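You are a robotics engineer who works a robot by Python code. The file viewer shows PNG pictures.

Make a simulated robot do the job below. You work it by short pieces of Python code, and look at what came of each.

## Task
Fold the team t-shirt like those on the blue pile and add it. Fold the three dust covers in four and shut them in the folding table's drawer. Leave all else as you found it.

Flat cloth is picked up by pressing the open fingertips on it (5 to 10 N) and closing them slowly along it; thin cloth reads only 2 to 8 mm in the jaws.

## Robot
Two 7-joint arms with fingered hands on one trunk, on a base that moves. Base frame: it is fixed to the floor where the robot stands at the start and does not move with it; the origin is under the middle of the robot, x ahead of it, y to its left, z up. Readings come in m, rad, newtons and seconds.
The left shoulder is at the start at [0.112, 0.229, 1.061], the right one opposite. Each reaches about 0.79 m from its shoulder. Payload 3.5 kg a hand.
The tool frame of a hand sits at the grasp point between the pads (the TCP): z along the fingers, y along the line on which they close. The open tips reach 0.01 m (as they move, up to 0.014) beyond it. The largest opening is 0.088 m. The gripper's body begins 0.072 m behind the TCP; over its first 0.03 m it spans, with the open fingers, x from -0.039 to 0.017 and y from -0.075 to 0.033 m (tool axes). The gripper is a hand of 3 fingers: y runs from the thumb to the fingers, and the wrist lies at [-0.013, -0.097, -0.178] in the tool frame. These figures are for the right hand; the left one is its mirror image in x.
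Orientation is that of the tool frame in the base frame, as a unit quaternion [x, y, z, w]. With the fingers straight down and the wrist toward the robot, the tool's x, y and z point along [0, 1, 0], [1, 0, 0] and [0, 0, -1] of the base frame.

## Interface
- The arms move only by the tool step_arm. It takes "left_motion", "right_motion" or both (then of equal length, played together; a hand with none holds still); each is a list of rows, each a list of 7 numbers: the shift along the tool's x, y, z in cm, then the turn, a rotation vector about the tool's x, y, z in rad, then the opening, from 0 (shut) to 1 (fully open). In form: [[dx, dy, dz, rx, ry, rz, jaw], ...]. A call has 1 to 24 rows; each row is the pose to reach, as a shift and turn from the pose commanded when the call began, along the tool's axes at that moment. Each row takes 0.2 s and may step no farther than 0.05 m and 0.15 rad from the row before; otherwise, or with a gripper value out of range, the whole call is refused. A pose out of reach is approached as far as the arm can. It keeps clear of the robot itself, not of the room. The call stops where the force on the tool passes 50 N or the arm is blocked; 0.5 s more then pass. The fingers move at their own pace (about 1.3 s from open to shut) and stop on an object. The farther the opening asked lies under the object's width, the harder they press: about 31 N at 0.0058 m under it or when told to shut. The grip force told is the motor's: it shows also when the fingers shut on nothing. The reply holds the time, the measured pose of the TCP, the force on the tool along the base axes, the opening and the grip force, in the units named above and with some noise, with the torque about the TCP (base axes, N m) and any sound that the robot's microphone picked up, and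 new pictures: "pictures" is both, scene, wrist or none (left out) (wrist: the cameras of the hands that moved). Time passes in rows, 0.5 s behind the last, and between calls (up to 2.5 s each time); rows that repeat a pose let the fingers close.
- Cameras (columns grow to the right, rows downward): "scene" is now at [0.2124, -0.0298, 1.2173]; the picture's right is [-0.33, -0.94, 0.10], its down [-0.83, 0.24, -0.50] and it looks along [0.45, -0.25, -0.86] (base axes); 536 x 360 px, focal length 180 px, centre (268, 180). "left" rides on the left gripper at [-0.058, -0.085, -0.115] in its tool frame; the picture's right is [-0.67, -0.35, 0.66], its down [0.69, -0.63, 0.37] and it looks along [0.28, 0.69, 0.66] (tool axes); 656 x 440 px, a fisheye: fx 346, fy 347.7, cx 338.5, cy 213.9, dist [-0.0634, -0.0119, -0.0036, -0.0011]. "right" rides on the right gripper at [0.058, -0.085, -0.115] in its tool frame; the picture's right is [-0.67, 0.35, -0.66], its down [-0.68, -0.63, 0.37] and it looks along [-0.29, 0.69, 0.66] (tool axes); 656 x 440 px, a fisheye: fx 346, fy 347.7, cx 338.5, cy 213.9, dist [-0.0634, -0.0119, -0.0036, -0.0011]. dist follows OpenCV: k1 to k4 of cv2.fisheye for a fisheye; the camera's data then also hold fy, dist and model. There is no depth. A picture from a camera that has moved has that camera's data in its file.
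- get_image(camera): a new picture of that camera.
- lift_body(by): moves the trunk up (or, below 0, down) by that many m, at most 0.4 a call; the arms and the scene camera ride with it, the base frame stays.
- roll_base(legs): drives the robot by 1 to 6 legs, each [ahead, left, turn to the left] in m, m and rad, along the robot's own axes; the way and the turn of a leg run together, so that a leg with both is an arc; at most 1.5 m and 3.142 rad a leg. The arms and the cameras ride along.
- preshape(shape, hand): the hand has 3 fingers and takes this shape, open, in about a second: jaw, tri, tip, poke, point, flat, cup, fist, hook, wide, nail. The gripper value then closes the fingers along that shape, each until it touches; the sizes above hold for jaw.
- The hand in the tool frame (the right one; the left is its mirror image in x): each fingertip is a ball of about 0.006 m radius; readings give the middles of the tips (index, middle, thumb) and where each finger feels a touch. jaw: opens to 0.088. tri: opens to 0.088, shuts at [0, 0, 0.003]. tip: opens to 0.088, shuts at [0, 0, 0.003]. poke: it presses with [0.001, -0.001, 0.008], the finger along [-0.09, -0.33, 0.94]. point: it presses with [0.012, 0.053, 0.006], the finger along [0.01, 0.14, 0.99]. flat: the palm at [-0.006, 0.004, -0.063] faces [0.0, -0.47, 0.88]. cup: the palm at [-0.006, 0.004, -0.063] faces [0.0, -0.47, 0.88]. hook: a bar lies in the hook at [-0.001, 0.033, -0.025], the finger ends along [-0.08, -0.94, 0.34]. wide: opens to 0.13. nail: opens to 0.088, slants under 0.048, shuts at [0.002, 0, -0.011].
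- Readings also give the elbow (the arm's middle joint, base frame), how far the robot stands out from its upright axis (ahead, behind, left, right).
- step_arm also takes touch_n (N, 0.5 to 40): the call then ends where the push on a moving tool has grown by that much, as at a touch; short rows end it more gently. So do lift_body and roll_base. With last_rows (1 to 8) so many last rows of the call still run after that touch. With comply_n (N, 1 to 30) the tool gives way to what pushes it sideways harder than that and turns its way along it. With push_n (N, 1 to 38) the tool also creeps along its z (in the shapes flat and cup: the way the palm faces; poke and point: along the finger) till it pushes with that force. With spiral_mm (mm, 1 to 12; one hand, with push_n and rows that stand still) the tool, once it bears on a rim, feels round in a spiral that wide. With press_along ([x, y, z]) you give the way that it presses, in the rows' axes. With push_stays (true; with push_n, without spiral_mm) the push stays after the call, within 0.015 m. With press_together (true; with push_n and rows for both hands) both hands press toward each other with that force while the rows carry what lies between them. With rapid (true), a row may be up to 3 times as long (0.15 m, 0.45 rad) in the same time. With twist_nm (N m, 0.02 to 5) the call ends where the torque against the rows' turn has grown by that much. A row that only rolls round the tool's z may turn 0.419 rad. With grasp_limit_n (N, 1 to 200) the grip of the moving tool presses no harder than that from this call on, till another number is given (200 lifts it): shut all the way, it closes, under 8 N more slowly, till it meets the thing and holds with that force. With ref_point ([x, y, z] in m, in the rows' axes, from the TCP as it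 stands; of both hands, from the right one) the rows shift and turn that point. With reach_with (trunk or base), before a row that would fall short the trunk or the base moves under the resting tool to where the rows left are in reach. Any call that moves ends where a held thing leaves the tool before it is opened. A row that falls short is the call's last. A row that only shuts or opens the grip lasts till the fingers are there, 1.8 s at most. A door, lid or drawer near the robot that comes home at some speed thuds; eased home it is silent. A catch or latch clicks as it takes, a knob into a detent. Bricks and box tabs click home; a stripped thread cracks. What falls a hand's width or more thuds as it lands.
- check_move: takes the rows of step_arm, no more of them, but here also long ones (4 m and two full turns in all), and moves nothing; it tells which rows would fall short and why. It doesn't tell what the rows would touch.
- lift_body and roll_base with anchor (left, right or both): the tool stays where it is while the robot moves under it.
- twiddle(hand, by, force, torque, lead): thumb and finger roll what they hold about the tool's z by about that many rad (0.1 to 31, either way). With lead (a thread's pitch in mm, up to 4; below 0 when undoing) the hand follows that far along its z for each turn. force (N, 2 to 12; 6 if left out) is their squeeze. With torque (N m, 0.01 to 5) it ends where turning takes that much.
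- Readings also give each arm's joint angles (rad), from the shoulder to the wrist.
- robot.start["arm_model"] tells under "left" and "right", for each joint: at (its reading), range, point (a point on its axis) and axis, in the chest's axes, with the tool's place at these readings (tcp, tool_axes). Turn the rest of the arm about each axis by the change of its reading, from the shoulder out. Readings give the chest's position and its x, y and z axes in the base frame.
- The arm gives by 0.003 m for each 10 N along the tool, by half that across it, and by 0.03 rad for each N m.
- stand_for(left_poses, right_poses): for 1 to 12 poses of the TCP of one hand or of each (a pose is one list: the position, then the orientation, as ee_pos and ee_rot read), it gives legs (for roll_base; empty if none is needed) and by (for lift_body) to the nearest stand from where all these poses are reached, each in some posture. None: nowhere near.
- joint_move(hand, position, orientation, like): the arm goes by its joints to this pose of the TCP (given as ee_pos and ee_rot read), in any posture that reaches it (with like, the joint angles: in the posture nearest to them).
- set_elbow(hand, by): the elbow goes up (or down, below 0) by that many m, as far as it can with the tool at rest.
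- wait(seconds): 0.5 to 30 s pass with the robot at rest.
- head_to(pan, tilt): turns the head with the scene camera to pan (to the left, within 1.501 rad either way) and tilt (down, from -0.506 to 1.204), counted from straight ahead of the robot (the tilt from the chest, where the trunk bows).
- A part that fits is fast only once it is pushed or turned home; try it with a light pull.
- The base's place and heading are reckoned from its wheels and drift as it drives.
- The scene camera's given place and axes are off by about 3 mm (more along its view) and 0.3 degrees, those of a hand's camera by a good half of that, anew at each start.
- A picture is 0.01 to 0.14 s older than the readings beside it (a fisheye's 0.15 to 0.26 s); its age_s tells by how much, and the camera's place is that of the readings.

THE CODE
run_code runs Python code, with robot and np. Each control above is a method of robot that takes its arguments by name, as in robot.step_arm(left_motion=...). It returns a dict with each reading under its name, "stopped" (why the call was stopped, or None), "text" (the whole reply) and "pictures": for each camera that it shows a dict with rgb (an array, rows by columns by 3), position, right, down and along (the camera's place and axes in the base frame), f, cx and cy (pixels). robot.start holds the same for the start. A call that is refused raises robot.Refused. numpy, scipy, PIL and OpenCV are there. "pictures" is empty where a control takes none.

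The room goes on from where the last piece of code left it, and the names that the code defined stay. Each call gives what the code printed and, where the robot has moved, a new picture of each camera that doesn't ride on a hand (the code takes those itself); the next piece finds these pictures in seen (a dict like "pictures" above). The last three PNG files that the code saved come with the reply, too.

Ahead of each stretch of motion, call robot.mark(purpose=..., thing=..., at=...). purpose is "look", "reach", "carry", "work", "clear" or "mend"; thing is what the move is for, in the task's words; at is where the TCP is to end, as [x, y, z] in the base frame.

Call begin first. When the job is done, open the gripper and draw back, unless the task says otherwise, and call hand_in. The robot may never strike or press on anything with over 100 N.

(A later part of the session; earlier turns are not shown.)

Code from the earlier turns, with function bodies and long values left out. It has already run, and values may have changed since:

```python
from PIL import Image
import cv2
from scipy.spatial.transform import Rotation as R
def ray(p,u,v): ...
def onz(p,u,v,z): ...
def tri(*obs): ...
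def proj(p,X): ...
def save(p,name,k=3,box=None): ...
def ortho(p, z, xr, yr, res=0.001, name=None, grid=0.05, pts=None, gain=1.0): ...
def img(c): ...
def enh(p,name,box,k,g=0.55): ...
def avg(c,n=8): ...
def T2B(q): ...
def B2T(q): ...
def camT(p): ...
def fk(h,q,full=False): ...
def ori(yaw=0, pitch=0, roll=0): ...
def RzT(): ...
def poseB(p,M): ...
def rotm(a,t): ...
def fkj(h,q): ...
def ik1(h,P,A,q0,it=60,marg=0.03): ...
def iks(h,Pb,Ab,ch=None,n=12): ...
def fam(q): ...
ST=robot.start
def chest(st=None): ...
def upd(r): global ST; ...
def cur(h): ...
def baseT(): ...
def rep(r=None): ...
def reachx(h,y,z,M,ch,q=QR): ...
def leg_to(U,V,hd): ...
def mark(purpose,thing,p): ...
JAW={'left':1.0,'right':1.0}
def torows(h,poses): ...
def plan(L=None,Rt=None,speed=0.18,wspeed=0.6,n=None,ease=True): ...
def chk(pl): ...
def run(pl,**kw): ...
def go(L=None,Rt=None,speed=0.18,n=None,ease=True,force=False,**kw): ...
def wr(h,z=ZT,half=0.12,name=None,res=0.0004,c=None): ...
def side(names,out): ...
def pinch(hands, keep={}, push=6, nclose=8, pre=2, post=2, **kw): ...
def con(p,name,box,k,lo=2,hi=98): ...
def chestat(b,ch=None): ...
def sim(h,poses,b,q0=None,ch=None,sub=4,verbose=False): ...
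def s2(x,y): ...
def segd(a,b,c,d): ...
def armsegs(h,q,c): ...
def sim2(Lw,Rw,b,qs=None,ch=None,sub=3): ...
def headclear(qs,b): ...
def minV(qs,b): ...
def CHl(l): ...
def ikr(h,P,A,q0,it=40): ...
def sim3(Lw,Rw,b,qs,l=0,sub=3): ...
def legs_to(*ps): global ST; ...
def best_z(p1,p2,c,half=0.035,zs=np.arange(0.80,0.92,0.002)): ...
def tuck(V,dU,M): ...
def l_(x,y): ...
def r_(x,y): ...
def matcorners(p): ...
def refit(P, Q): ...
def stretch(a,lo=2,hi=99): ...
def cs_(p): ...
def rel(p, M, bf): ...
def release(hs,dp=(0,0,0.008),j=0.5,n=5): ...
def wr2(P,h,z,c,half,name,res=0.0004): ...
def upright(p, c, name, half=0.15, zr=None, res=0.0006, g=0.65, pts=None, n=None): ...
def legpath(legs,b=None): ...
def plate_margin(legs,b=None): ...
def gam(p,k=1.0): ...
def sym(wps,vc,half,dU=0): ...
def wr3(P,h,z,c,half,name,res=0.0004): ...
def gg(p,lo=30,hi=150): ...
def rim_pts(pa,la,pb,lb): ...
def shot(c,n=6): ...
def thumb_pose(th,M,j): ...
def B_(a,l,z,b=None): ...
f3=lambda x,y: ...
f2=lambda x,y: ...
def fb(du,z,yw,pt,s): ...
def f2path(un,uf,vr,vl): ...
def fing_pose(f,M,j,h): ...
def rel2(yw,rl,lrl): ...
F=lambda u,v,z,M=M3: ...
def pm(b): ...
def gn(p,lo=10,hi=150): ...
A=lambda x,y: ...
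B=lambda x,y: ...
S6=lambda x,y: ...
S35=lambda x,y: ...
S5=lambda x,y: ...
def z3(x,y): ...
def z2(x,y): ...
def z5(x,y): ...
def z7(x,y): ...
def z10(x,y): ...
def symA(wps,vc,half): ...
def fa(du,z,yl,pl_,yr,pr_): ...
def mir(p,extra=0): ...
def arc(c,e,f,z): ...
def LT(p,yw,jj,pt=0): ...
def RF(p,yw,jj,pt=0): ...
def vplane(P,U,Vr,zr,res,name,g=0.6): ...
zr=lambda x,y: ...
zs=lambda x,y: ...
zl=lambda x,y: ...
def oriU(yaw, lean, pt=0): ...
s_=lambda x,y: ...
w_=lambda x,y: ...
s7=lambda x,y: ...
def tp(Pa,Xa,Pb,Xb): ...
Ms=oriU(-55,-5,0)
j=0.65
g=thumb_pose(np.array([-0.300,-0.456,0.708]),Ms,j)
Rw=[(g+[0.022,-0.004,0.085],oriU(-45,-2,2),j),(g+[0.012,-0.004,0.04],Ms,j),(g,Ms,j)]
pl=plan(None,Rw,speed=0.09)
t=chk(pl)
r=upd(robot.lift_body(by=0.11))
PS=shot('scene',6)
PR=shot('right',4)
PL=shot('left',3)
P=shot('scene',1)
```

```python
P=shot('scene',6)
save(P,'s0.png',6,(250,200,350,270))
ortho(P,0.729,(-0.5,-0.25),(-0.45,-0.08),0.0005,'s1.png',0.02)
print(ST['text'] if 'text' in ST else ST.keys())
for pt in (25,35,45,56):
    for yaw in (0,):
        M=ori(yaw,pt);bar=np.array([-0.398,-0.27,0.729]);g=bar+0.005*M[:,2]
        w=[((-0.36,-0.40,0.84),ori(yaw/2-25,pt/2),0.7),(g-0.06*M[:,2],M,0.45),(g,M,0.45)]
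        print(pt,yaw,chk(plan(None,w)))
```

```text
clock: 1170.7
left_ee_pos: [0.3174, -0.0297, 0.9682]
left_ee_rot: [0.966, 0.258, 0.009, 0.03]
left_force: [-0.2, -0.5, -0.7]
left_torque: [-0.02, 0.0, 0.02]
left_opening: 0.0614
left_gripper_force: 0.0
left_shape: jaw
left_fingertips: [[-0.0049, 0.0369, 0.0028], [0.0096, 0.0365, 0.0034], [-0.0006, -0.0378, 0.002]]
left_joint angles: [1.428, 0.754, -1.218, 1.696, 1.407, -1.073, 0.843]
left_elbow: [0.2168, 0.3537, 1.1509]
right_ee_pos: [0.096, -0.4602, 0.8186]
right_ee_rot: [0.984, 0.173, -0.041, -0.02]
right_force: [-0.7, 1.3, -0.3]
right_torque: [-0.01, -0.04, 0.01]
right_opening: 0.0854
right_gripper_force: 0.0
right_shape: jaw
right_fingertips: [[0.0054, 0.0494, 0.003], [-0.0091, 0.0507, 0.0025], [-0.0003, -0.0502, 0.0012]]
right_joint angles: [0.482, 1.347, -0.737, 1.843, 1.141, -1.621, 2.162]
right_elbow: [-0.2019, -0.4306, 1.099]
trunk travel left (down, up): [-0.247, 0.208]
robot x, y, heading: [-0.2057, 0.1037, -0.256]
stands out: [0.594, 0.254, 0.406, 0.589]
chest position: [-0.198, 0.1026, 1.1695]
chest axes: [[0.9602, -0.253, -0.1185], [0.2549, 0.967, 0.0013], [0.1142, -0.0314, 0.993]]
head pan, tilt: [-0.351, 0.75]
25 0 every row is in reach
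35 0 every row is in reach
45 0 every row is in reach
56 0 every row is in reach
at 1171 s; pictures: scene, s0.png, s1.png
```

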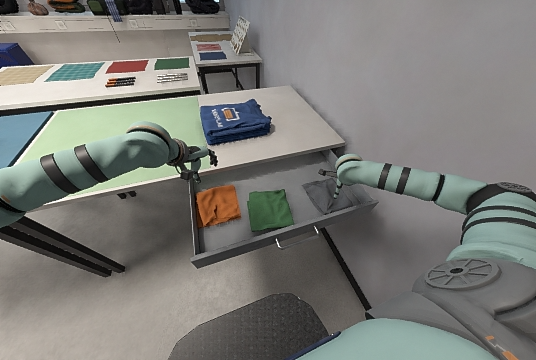

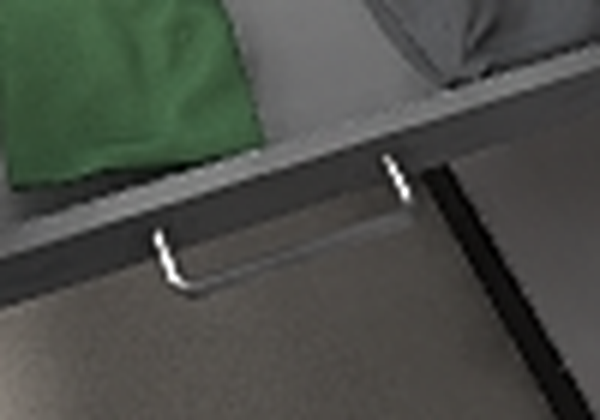

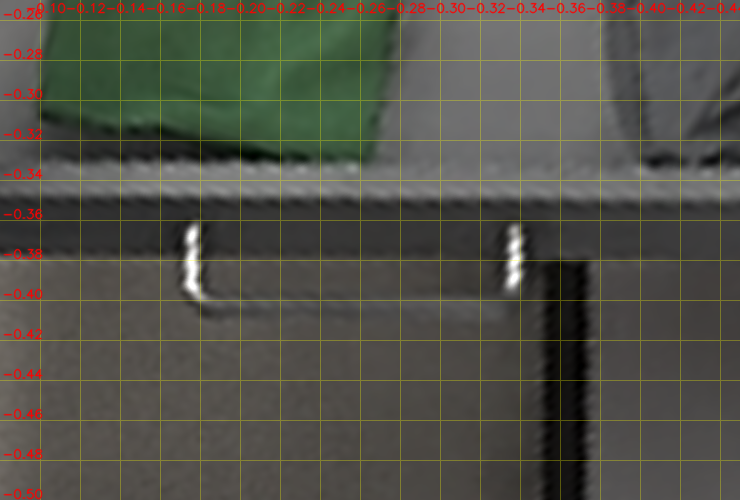

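```python
bar=np.array([-0.404,-0.262,0.729])
for pt in (45,50,56):
    M=ori(0,pt);g=bar+0.005*M[:,2]
    w=[((-0.385,-0.385,0.835),ori(-25,pt*0.45),0.65),(g-0.055*M[:,2]+[0,-0.005,0.004],ori(-2,pt-2),0.45),(g,M,0.45)]
    e=g+[0.364,0,0]
    print(pt,chk(plan(None,w+[((g+e)/2,ori(0,(pt+56)/2),0),(e,ori(0,56),0)])))
    Rw=[cur('right')]+[(np.array(a[0]),a[1]) for a in w]+[((g+e)/2,ori(0,(pt+56)/2)),(e,ori(0,56))]
    q0={'left':np.array(ST['left_joint angles']),'right':np.array(ST['right_joint angles'])}
    try:
        for k in (4,6):
            o,qs=sim3([cur('left')]*k,Rw[:k],baseT(),q0,0.11);print(o,np.round(qs['right'],2))
    except Exception as ex: print('sim',ex)
print([j['range'] for j in robot.start['arm_model']['right']['joints']] if 'joints' in robot.start['arm_model']['right'] else robot.start['arm_model']['right'].keys())
```

```text
45 right hand would fall short: row 23, 24 (row 23: joint 7 at its end (1 is at the shoulder); short by 0.02 m and 0.017 rad; the last pose is in reach with the trunk moved by -0.1 m; with reach_with the robot looks for a place from which the rows are in reach)
{'err': 0.0, 'clear': 0.316, 'el': 0.96, 'head': 0.337, 'minV': -0.61} [ 0.01  0.94 -1.15  1.89 -0.97 -1.35  2.51]
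{'err': 0.027, 'clear': 0.245, 'el': 0.94, 'head': 0.337, 'minV': -0.61} [ 0.77  0.32 -0.86  0.47 -1.56 -0.76  2.97]
50 right hand would fall short: row 23, 24 (row 23: joint 7 at its end (1 is at the shoulder); short by 0.02 m and 0.0 rad; the last pose is in reach with the trunk moved by -0.1 m; with reach_with the robot looks for a place from which the rows are in reach)
{'err': 0.0, 'clear': 0.316, 'el': 0.95, 'head': 0.337, 'minV': -0.61} [ 0.01  0.9  -1.17  1.82 -1.06 -1.41  2.61]
{'err': 0.027, 'clear': 0.245, 'el': 0.93, 'head': 0.337, 'minV': -0.61} [ 0.77  0.32 -0.86  0.47 -1.56 -0.76  2.97]
56 right hand would fall short: row 23, 24 (row 23: joint 7 at its end (1 is at the shoulder); short by 0.022 m and 0.0 rad; the last pose is in reach with the trunk moved by -0.1 m; with reach_with the robot looks for a place from which the rows are in reach)
{'err': 0.0, 'clear': 0.316, 'el': 0.94, 'head': 0.337, 'minV': -0.6} [ 0.01  0.86 -1.18  1.73 -1.15 -1.5   2.72]
{'err': 0.026, 'clear': 0.245, 'el': 0.93, 'head': 0.337, 'minV': -0.6} [ 0.77  0.32 -0.86  0.47 -1.56 -0.76  2.97]
dict_keys(['at', 'range', 'point', 'axis', 'slides', 'tcp', 'tool_axes'])
at 1171 s; pictures: scene
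```

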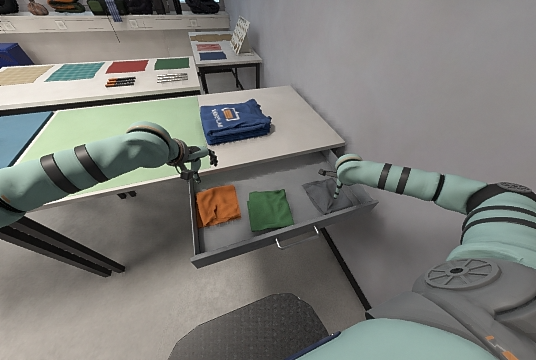

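```python
q0={'left':np.array(ST['left_joint angles']),'right':np.array(ST['right_joint angles'])}
for V in (-0.225,-0.262,-0.30):
  for pe in (42,50,58):
    bar=np.array([-0.404,V,0.729]);pt=45
    M=ori(0,pt);g=bar+0.005*M[:,2]
    w=[((-0.385,-0.385,0.835),ori(-25,pt*0.45),0.65),(g-0.055*M[:,2]+[0,-0.005,0.004],ori(-2,pt-2),0.45),(g,M,0.45)]
    e=g+[0.372,0,0]
    print(V,pe,chk(plan(None,w+[((g+e)/2,ori(0,(pt+pe)/2),0),(e,ori(0,pe),0)]))[:130])
bar=np.array([-0.404,-0.262,0.729]);M=ori(0,45);g=bar+0.005*M[:,2];e=g+[0.372,0,0]
w=[((-0.385,-0.385,0.835),ori(-25,pt*0.45),0.65),(g-0.055*M[:,2]+[0,-0.005,0.004],ori(-2,pt-2),0.45),(g,M,0.45)]
Rw=[cur('right')]+[(np.array(a[0]),a[1]) for a in w]+[((g+e)/2,ori(0,50)),(e,ori(0,54))]
for l in (0.11,0.07,0.04,0.0,-0.04):
    for k in (4,6):
        o,qs=sim3([cur('left')]*k,Rw[:k],baseT(),q0,l);print(l,o,np.round(qs['right'],2))
print(robot.start['arm_model']['right']['range'])
pose=lambda p,M:list(T2B(p))+list(R.from_matrix(RzT()@M).as_quat())
print(robot.stand_for(right_poses=[pose(g,M),pose(e,ori(0,54))])['text'])
```

```text
-0.225 42 every row is in reach
-0.225 50 right hand would fall short: row 24 (row 24: joint 7 at its end (1 is at the shoulder); short by 0.014 m and 0.0 rad; the last pos
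-0.225 58 right hand would fall short: row 23, 24 (row 23: joint 7 at its end (1 is at the shoulder); short by 0.023 m and 0.017 rad; the la
-0.262 42 every row is in reach
-0.262 50 right hand would fall short: row 24 (row 24: joint 7 at its end (1 is at the shoulder); short by 0.018 m and 0.0 rad; the last pos
-0.262 58 right hand would fall short: row 23, 24 (row 23: joint 7 at its end (1 is at the shoulder); short by 0.033 m and 0.017 rad; the la
-0.3 42 right hand would fall short: row 24 (row 24: joint 7 at its end (1 is at the shoulder); short by 0.006 m and 0.0 rad; another post
-0.3 50 right hand would fall short: row 23, 24 (row 23: joint 7 at its end (1 is at the shoulder); short by 0.013 m and 0.0 rad; the last
-0.3 58 right hand would fall short: row 22, 23, 24 (row 22: joint 7 at its end (1 is at the shoulder); short by 0.017 m and 0.017 rad; th
0.11 {'err': 0.0, 'clear': 0.316, 'el': 0.96, 'head': 0.337, 'minV': -0.61} [ 0.01  0.94 -1.15  1.89 -0.97 -1.35  2.51]
0.11 {'err': 0.027, 'clear': 0.242, 'el': 0.94, 'head': 0.337, 'minV': -0.61} [ 0.8   0.31 -0.87  0.43 -1.56 -0.72  2.97]
0.07 {'err': 0.017, 'clear': 0.316, 'el': 0.88, 'head': 0.295, 'minV': -0.61} [-0.6   0.11 -0.12  2.08 -0.03  0.1   0.05]
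0.07 {'err': 0.017, 'clear': 0.259, 'el': 0.81, 'head': 0.295, 'minV': -0.61} [ 0.68  0.34 -0.41  0.77  0.93  0.51 -0.6 ]
0.04 {'err': 0.175, 'clear': 0.316, 'el': 1.04, 'head': 0.259, 'minV': -0.61} [-1.12  2.41  0.21  2.48 -0.2  -1.64  2.97]
0.04 {'err': 0.202, 'clear': 0.241, 'el': 1.04, 'head': 0.259, 'minV': -0.61} [-1.12  2.54  0.62  1.91 -0.14 -1.13  2.97]
0.0 {'err': 0.1, 'clear': 0.315, 'el': 0.84, 'head': 0.208, 'minV': -0.59} [-0.7  -0.02 -0.05  2.42 -1.89  0.18  1.85]
0.0 {'err': 0.1, 'clear': 0.259, 'el': 0.73, 'head': 0.208, 'minV': -0.59} [ 0.61 -0.05  0.39  1.42 -2.23  0.25  1.96]
-0.04 {'err': 0.144, 'clear': 0.316, 'el': 0.87, 'head': 0.157, 'minV': -0.6} [ 0.87  1.27 -2.12  2.48 -0.46 -2.48  2.97]
-0.04 {'err': 0.144, 'clear': 0.259, 'el': 0.84, 'head': 0.157, 'minV': -0.6} [ 0.91  1.02 -0.93  1.69 -0.49 -1.01  2.2 ]
[[-1.15192, 2.96706], [-0.40143, 2.56563], [-2.56563, 2.56563], [0.03491, 2.51327], [-2.86234, 2.86234], [-2.86234, 2.86234], [-3.00197, 3.00197]]
legs: [[0.075, 0.0, 0.0]]
by: -0.1
at 1171 s; pictures: scene
```

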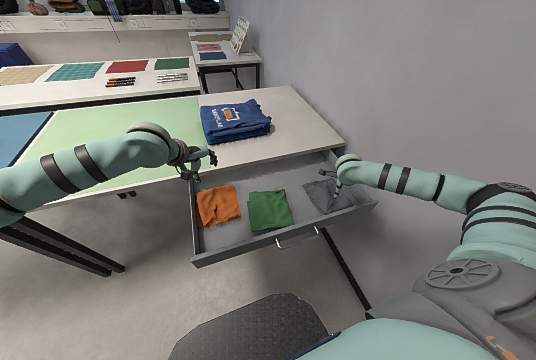

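```python
bar=np.array([-0.404,-0.25,0.729]);M=ori(0,45);g=bar+0.005*M[:,2]
mark('reach',"folding table's drawer handle",g)
w=[((-0.39,-0.385,0.835),ori(-25,20),0.65),(g-0.05*M[:,2]+[0,-0.002,0.002],ori(0,45),0.45)]
r=go(None,w,speed=0.2);rep(r)
Pr=shot('right',3);Ps=shot('scene',4)
u,v=proj(Pr,np.array([bar+[0,0.07,0],bar,bar+[0,-0.08,0]]));print(np.round(u),np.round(v))
im=Pr['rgb'].copy().astype(np.uint8)
for a,b in zip(u,v): cv2.circle(im,(int(a),int(b)),4,(255,0,255),1)
Image.fromarray(im).resize((1312,880)).save('w.png');save(Ps,'s0.png',2)
```

```text
t 1174.0 stopped: None | base [-0.729 -0.009  0.515]
  left [-0.1906 -0.0005  0.9705] yaw -45 z [ 0.05 -0.04 -1.  ] F [-0.1, -0.7, 0.8] open 0.0614 grip 0.0 q [ 1.43  0.75 -1.22  1.7   1.41 -1.08  0.84] el [-0.39  0.34  1.15]
  right [-0.4348 -0.2506  0.7632] yaw -0 z [ 0.71 -0.01 -0.71] F [0.1, -0.1, 0.4] open 0.0394 grip 0.1 q [ 0.02  1.03 -1.27  2.08 -0.92 -1.56  2.52] el [-0.69 -0.49  0.99]
  >> right joints allow a turn about the tool's z of: [2.094, -5.061]
[171. 267. 361.] [215. 303. 375.]
at 1174 s; pictures: scene, w.png, s0.png
```

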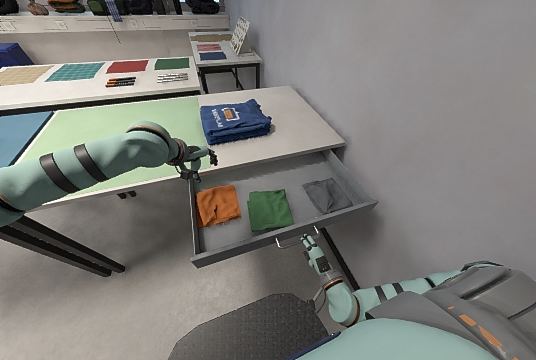

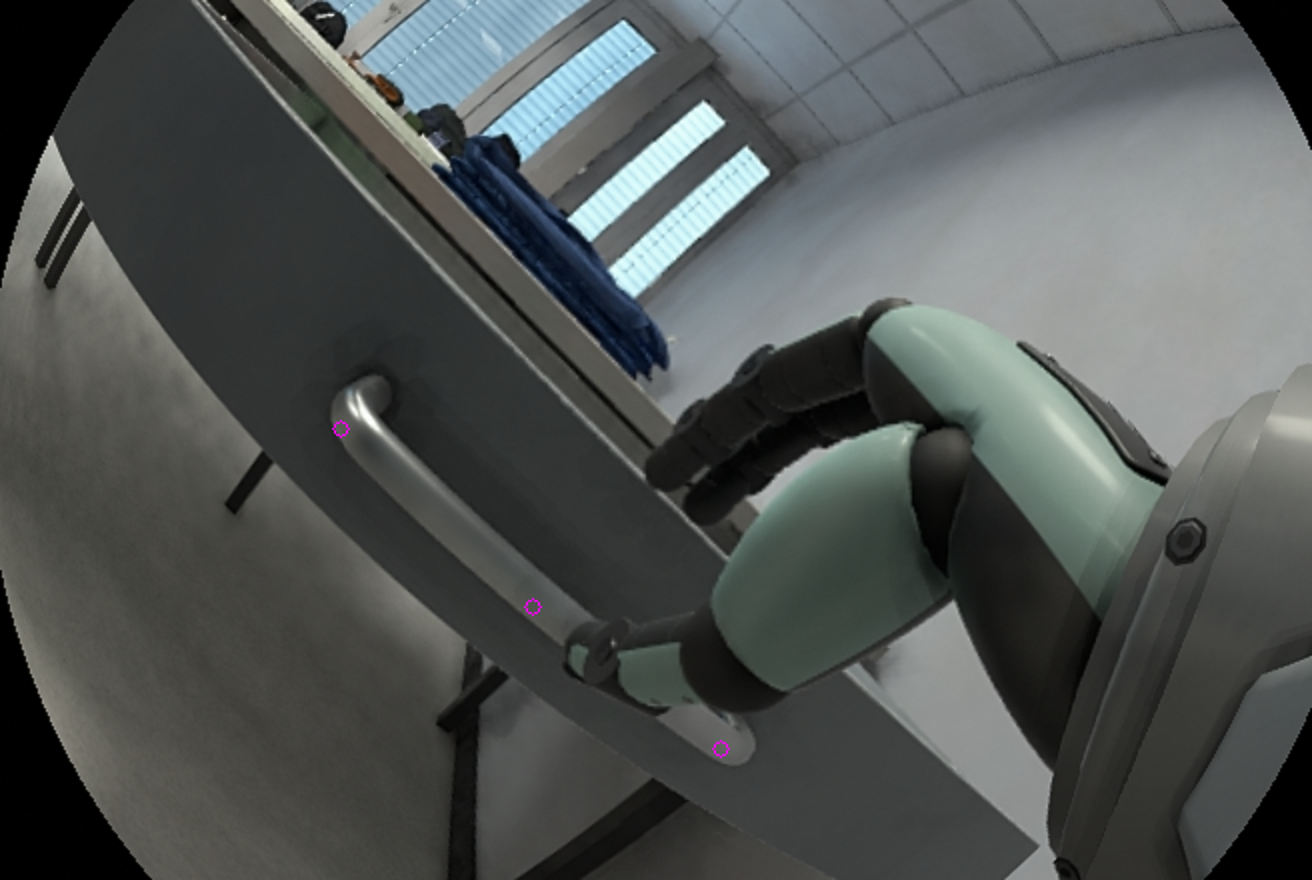

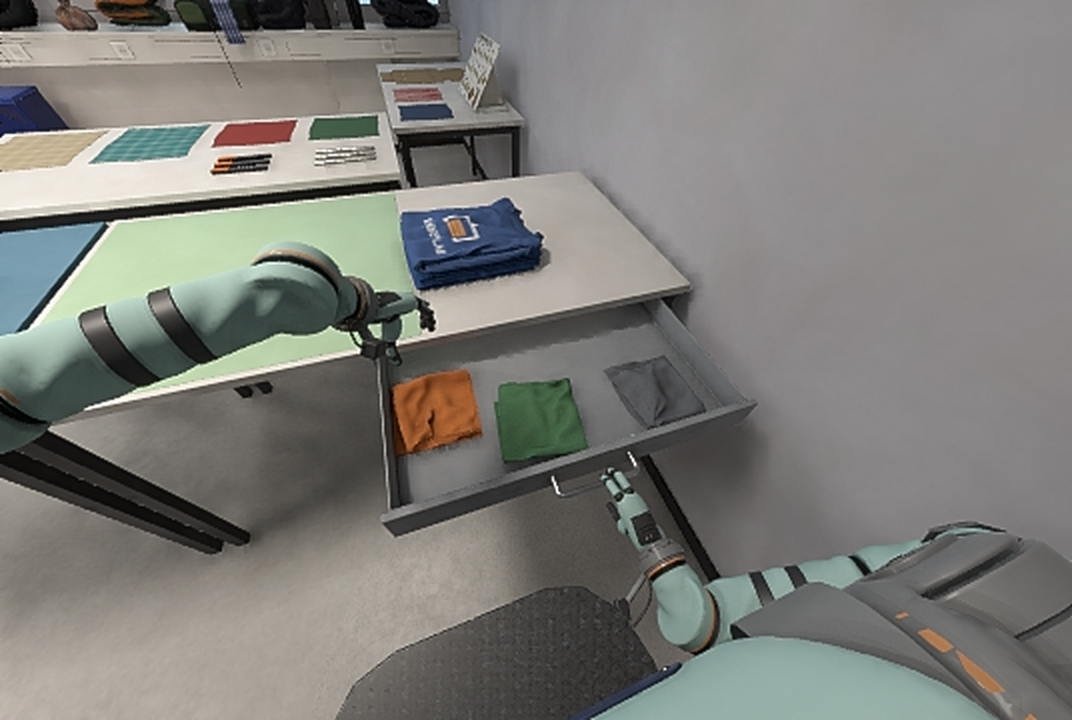

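```python
bar=np.array([-0.403,-0.25,0.730]);M=ori(0,45);g=bar+0.005*M[:,2]
r=go(None,[(g,M,0.42)],speed=0.10);rep(r)
r=upd(robot.step_arm(right_motion=[[0,0,0,0,0,0,0.0]],grasp_limit_n=25));JAW['right']=0.0;rep(r)
e=g+[0.33,0,0]
pl=plan(None,[(e,ori(0,42),0.0)],speed=0.11)
t=chk(plan(None,[(e,ori(0,42),0.0),(e+[0.04,0,0],ori(0,42),0.0)]));print(t)
if 0.006<ST['right_opening']<0.02 and not r['stopped'] and 'short' not in chk(pl):
    mark('work',"folding table's drawer",g+[0.363,0,0])
    r=run(pl,comply_n=12);rep(r);print([l for l in r['text'].split('\n') if 'sound' in l or 'hear' in l])
Ps=shot('scene',4);save(Ps,'s0.png',2)
```

```text
t 1176.0 stopped: None | base [-0.729 -0.009  0.515]
  left [-0.1906 -0.0004  0.9705] yaw -45 z [ 0.05 -0.04 -1.  ] F [-0.1, -0.2, 0.2] open 0.0614 grip 0.1 q [ 1.43  0.75 -1.22  1.7   1.41 -1.08  0.84] el [-0.39  0.35  1.15]
  right [-0.3992 -0.2514  0.726 ] yaw -0 z [ 0.71 -0.01 -0.71] F [0.5, 1.0, -0.5] open 0.0374 grip 0.1 q [ 0.09  0.94 -1.25  1.89 -0.93 -1.47  2.56] el [-0.67 -0.47  0.96]
  >> right joints allow a turn about the tool's z of: [2.094, -5.236]
t 1178.1 stopped: None | base [-0.729 -0.009  0.515]
  left [-0.19   -0.0008  0.9704] yaw -45 z [ 0.05 -0.04 -1.  ] F [0.5, -0.3, 0.1] open 0.0614 grip 0.1 q [ 1.43  0.76 -1.22  1.7   1.41 -1.08  0.85] el [-0.39  0.35  1.15]
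  right [-0.3984 -0.2509  0.7234] yaw -0 z [ 0.71 -0.   -0.71] F [1.9, -0.5, -4.5] open 0.0007 grip 25.2 q [ 0.09  0.93 -1.25  1.88 -0.93 -1.47  2.57] el [-0.67 -0.47  0.96]
  >> right_touch: [[0.0053, 0.0044, -0.0046], [-0.0088, 0.0013, -0.0044], [0.001, -0.005, -0.006]]
  >> right joints allow a turn about the tool's z of: [2.094, -5.236]
every row is in reach
at 1178 s; pictures: scene, s0.png
```

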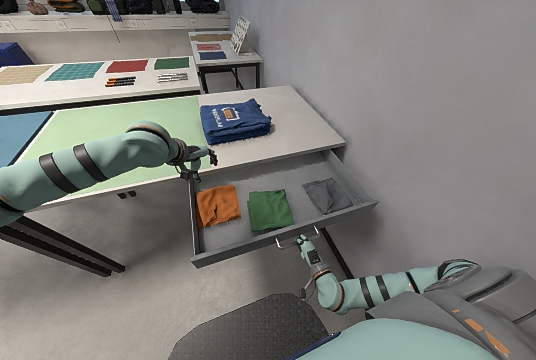

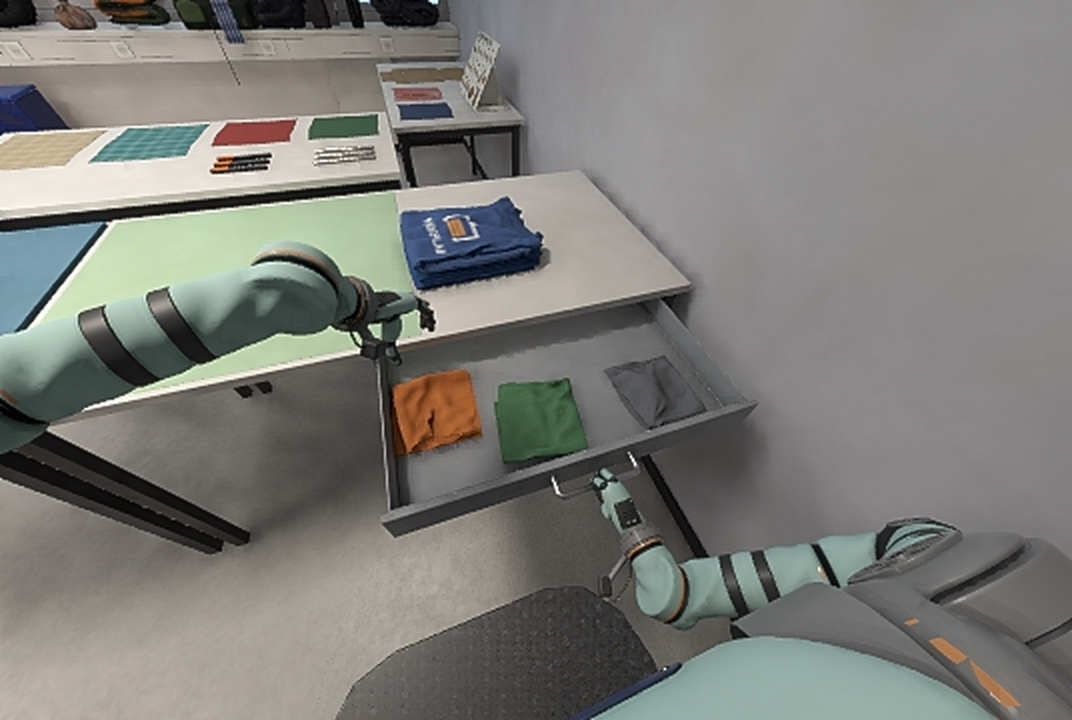

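```python
Pr=shot('right',3);save(Pr,'w.png',2);print(cur('right'))
```

```text
(array([-0.3984, -0.2509,  0.7234]), array([[ 0.0045,  0.7073,  0.7069],
       [ 1.    , -0.0017, -0.0046],
       [-0.002 ,  0.7069, -0.7073]]))
at 1178 s; pictures: w.png
```

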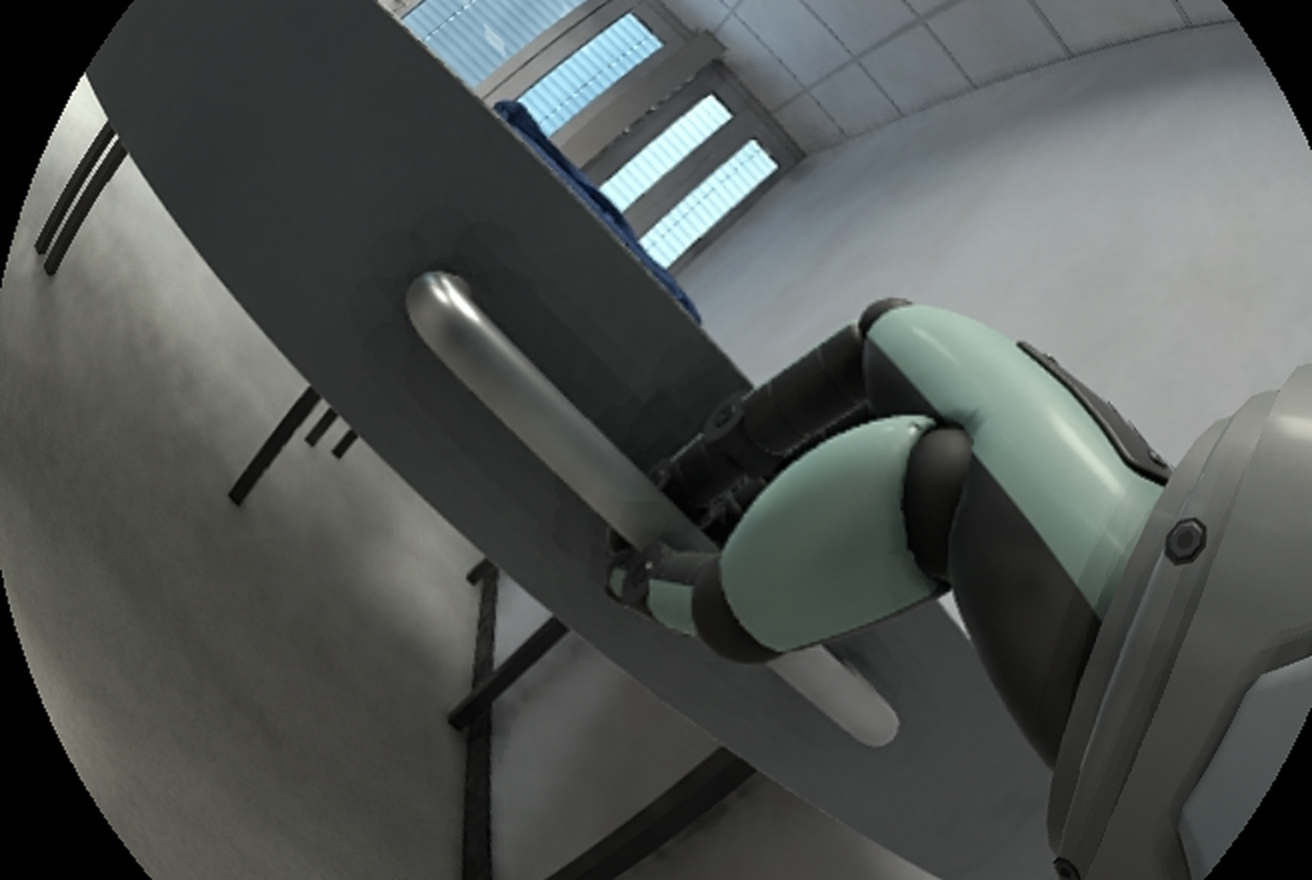

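```python
g=cur('right')[0].copy()
e=g+[0.328,0,0]
pl=plan(None,[(e,ori(0,42),0.0)],speed=0.11);print(chk(pl))
mark('work',"folding table's drawer",g+[0.363,0,0])
r=run(pl,comply_n=12);rep(r);print([l for l in r['text'].split('\n') if 'sound' in l or 'hear' in l or 'micro' in l])
Ps=shot('scene',4);save(Ps,'s0.png',2);Pr=shot('right',3);save(Pr,'w.png',2)
```

```text
every row is in reach
t 1181.9 stopped: None | base [-0.729 -0.009  0.515]
  left [-0.1882 -0.001   0.9699] yaw -45 z [ 0.05 -0.04 -1.  ] F [0.6, 0.0, 0.2] open 0.0614 grip 0.0 q [ 1.43  0.76 -1.22  1.71  1.4  -1.08  0.85] el [-0.39  0.35  1.15]
  right [-0.0712 -0.2515  0.7232] yaw 0 z [ 0.67  0.01 -0.74] F [-2.2, -3.8, -7.9] open 0.0 grip 24.9 q [ 0.76  0.56 -1.13  0.92 -0.92 -0.73  2.56] el [-0.48 -0.36  0.97]
  >> right_touch: [[0.0055, 0.0037, -0.01], -, [-0.0006, -0.0064, -0.0071]]
  >> right joints allow a turn about the tool's z of: [1.92, -0.873]
[]
at 1182 s; pictures: scene, s0.png, w.png
```

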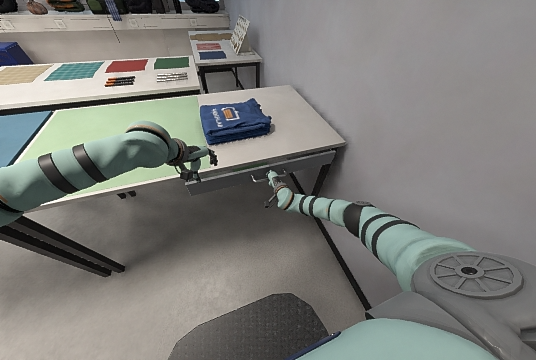

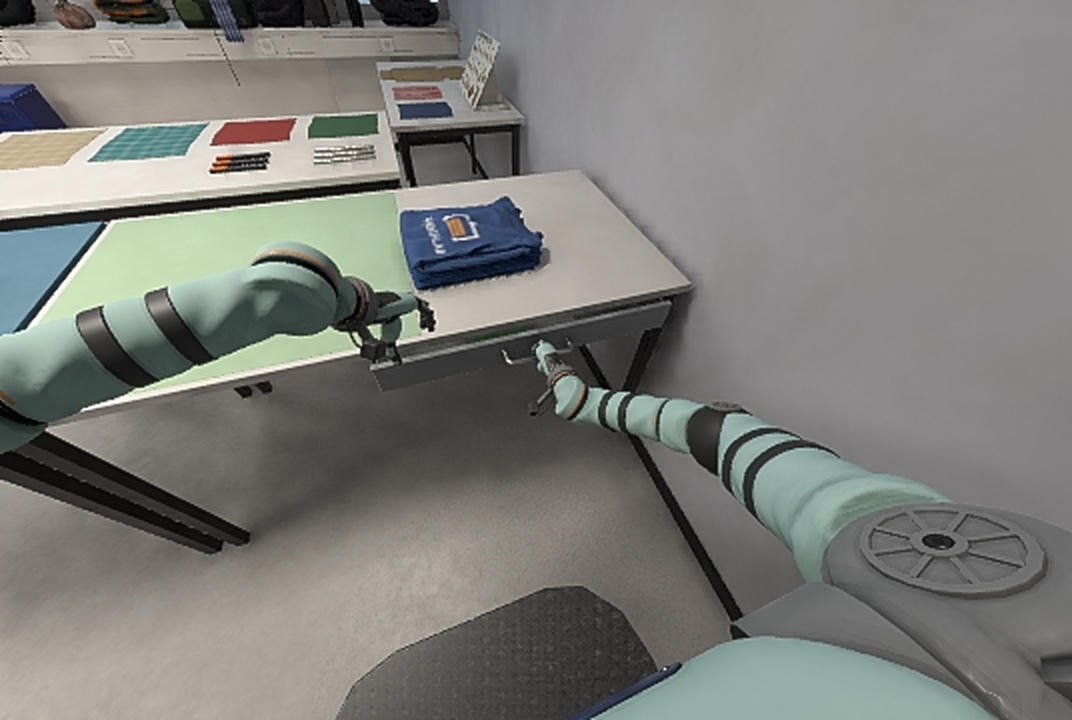

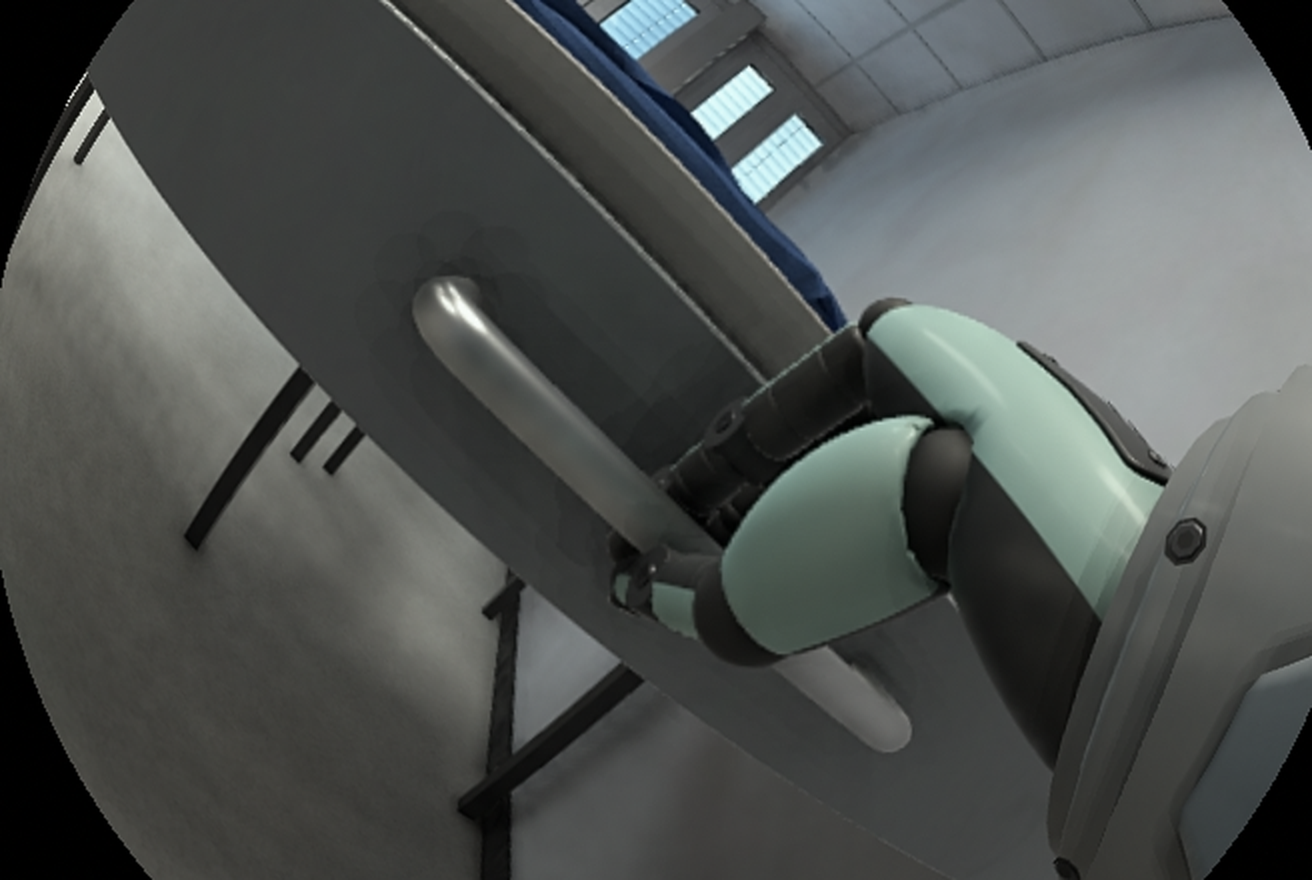

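```python
p=cur('right')[0].copy()
pl=plan(None,[(p+[0.052,0,-0.001],ori(0,41),0.0)],speed=0.022);print(len(pl['right']),chk(pl))
r=run(pl,touch_n=14);rep(r);print(r['text'][:400]);print([l for l in r['text'].split('\n') if 'sound' in l or 'hear' in l or 'micro' in l])
Ps=shot('scene',4);save(Ps,'s0.png',2);Pr=shot('right',3);save(Pr,'w.png',2)
```

```text
13 every row is in reach
t 1184.7 stopped: stopped in row 12 (right hand): the force on the tool changed by as much as was asked; the commanded pose now lies on the row's line, as far along as the tool got | base [-0.729 -0.009  0.515]
  left [-0.1902  0.      0.9698] yaw -45 z [ 0.05 -0.04 -1.  ] F [0.7, 0.1, 0.6] open 0.0614 grip 0.1 q [ 1.43  0.76 -1.22  1.7   1.4  -1.08  0.85] el [-0.39  0.34  1.15]
  right [-0.0343 -0.2487  0.7213] yaw 0 z [ 0.66  0.   -0.75] F [-5.8, -0.7, -3.6] open 0.0009 grip 24.9 q [ 0.89  0.42 -1.18  0.56 -1.1  -0.62  2.78] el [-0.45 -0.3   0.97]
  >> right_touch: [[0.0051, 0.0025, -0.012], -, [-0.0014, -0.0065, -0.0043]]
  >> right joints allow a turn about the tool's z of: [1.047, -0.349]
  >> heard: thud
  >> stopped in row 12 (right hand): the force on the tool changed by as much as was asked; the commanded pose now lies on the row's line, as far along as the tool got
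clock: 1184.7
left_ee_pos: [0.3165, -0.0286, 0.9698]
left_ee_rot: [0.965, 0.258, 0.01, 0.03]
left_force: [0.7, 0.1, 0.6]
left_torque: [0.01, 0.01, -0.03]
left_opening: 0.0614
left_gripper_force: 0.1
left_shape: jaw
left_fingertips: [[-0.0049, 0.0369, 0.0028], [0.0096, 0.0365, 0.0034], [-0.0006, -0.0378, 0.002]]
left_joint angles: [1.429, 0.757, -1.218, 1.705, 1.405, -1.077, 0.852]
left_elbow: [0.2
['heard: thud']
at 1185 s; pictures: scene, s0.png, w.png
```

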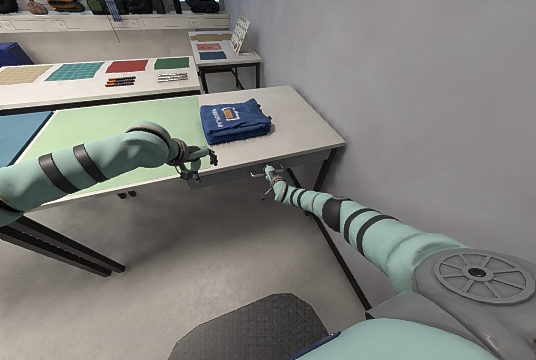

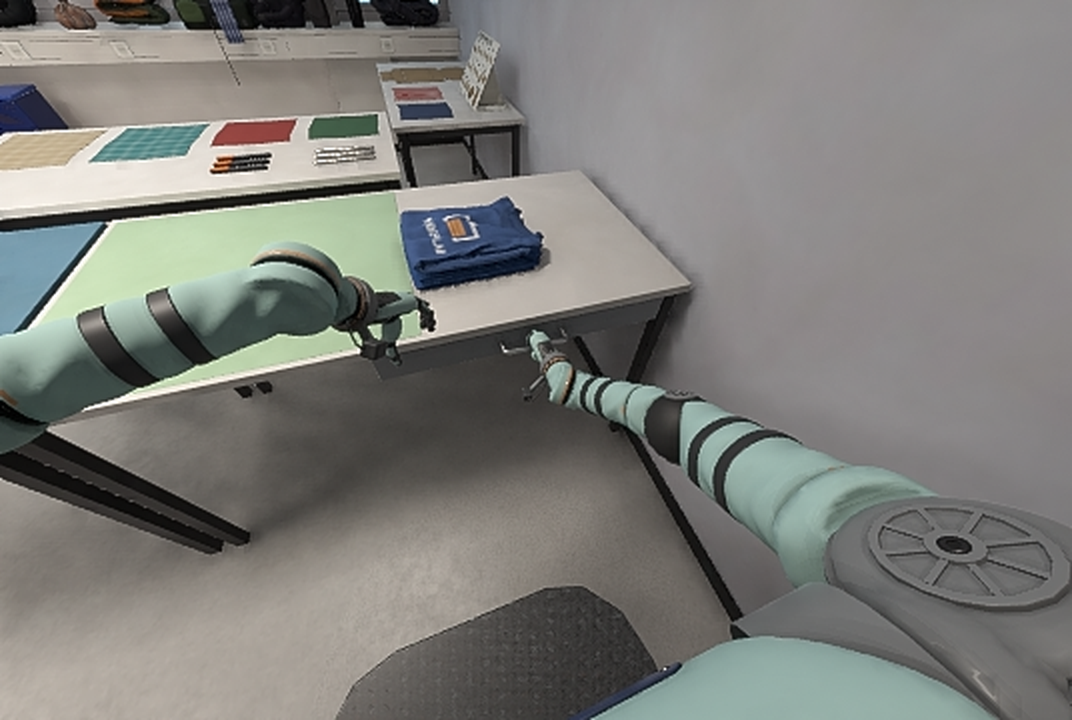

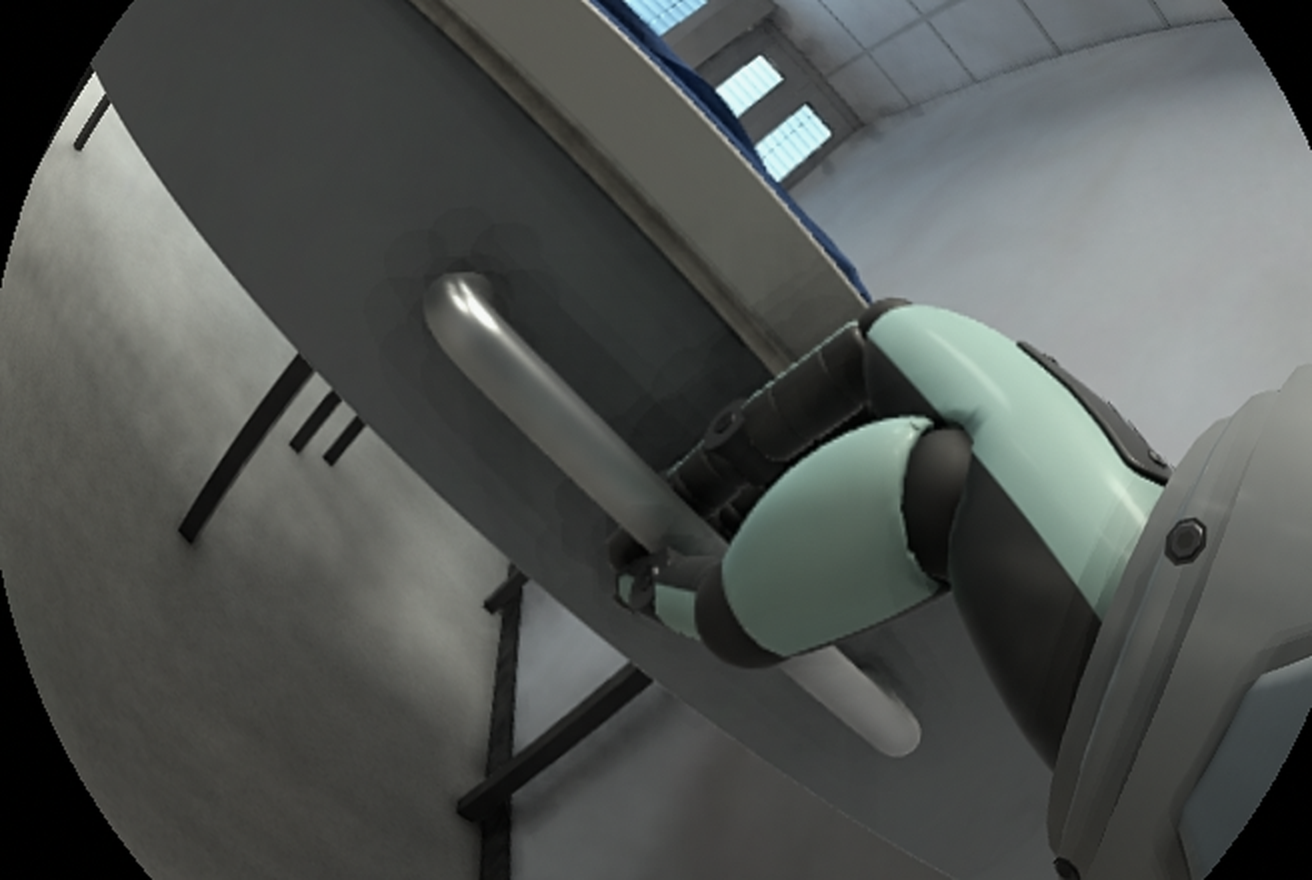

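```python
p,M=cur('right');p=p.copy()
end=np.array([-0.20,-0.27,0.83])
mark('clear',"folding table's drawer",end)
r=upd(robot.step_arm(right_motion=[[0,0,0,0,0,0,0.4]],grasp_limit_n=200));JAW['right']=0.4;rep(r)
if ST['right_opening']>0.028:
    r=go(None,[(p-0.04*M[:,2],M,0.42),(end,ori(0,35),1.0)],speed=0.15);rep(r)
Ps=shot('scene',6);save(Ps,'s0.png',2);Pr=shot('right',3);save(Pr,'w.png',2)
ortho(Ps,0.729,(-0.12,0.1),(-0.45,-0.08),0.0005,'s1.png',0.02)
```

```text
t 1187.6 stopped: None | base [-0.729 -0.009  0.515]
  left [-0.1896 -0.0005  0.9714] yaw -45 z [ 0.05 -0.04 -1.  ] F [-0.6, 0.1, -0.2] open 0.0614 grip 0.1 q [ 1.43  0.76 -1.22  1.7   1.4  -1.08  0.85] el [-0.39  0.34  1.15]
  right [-0.0361 -0.2502  0.7208] yaw -0 z [ 0.66 -0.   -0.75] F [-7.0, 2.5, -1.9] open 0.0326 grip 0.1 q [ 0.88  0.42 -1.18  0.55 -1.1  -0.62  2.79] el [-0.45 -0.31  0.97]
  >> right_touch: [-, [-0.01, 0.0383, -0.0024], -]
  >> right joints allow a turn about the tool's z of: [0.873, -0.349]
t 1189.7 stopped: None | base [-0.729 -0.009  0.515]
  left [-0.1893 -0.001   0.9713] yaw -45 z [ 0.05 -0.04 -1.  ] F [0.0, -0.8, 0.5] open 0.0614 grip 0.1 q [ 1.43  0.76 -1.22  1.7   1.41 -1.08  0.85] el [-0.39  0.35  1.15]
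  right [-0.1991 -0.2664  0.835 ] yaw -0 z [ 0.57  0.   -0.82] F [0.0, -0.3, 0.7] open 0.086 grip 0.0 q [ 0.53  1.07 -0.98  1.95 -0.17 -1.07  1.99] el [-0.56 -0.48  1.03]
  >> right joints allow a turn about the tool's z of: [2.269, -5.061]
at 1190 s; pictures: scene, s0.png, w.png, s1.png
```

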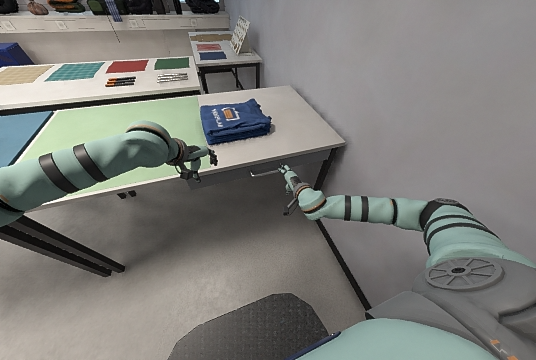

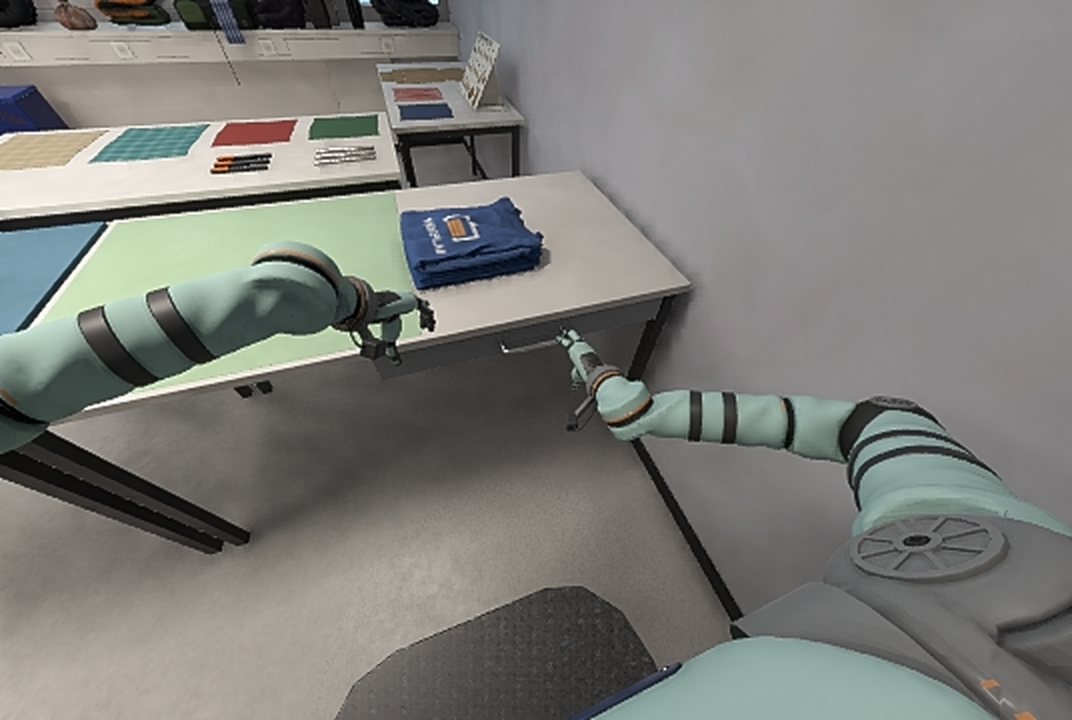

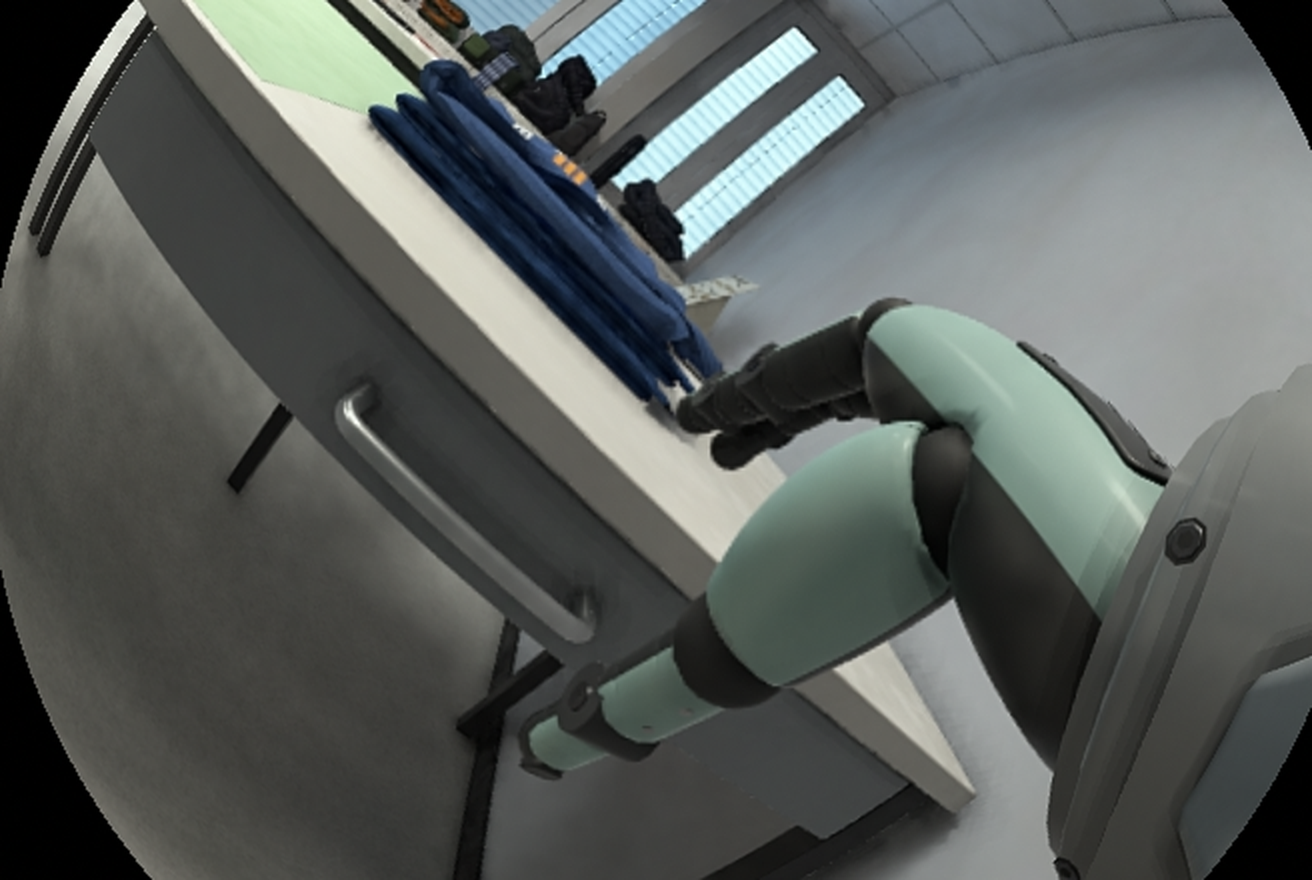

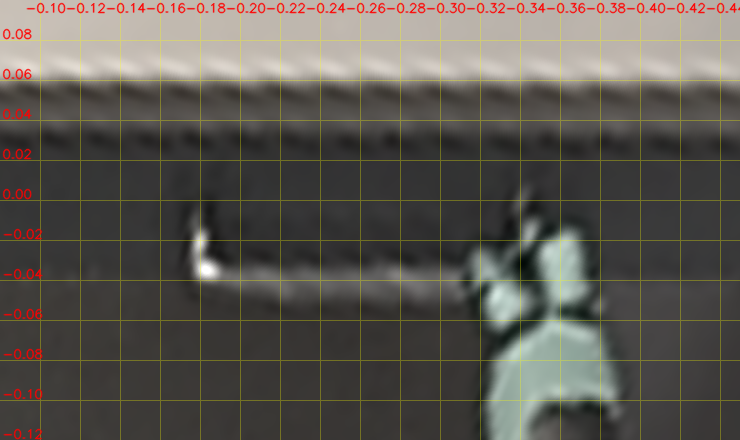

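```python
Ps=shot('scene',8)
ortho(Ps,0.87,(0.05,0.55),(-0.45,0.1),0.0008,'a.png',0.05,gain=1.3)
Image.fromarray(robot.start['pictures']['scene']['rgb'].astype(np.uint8)).resize((1072,720),Image.BICUBIC).save('b.png')
Pl=shot('left',3);save(Pl,'c.png',2)
```

```text
at 1190 s; pictures: a.png, b.png, c.png
```

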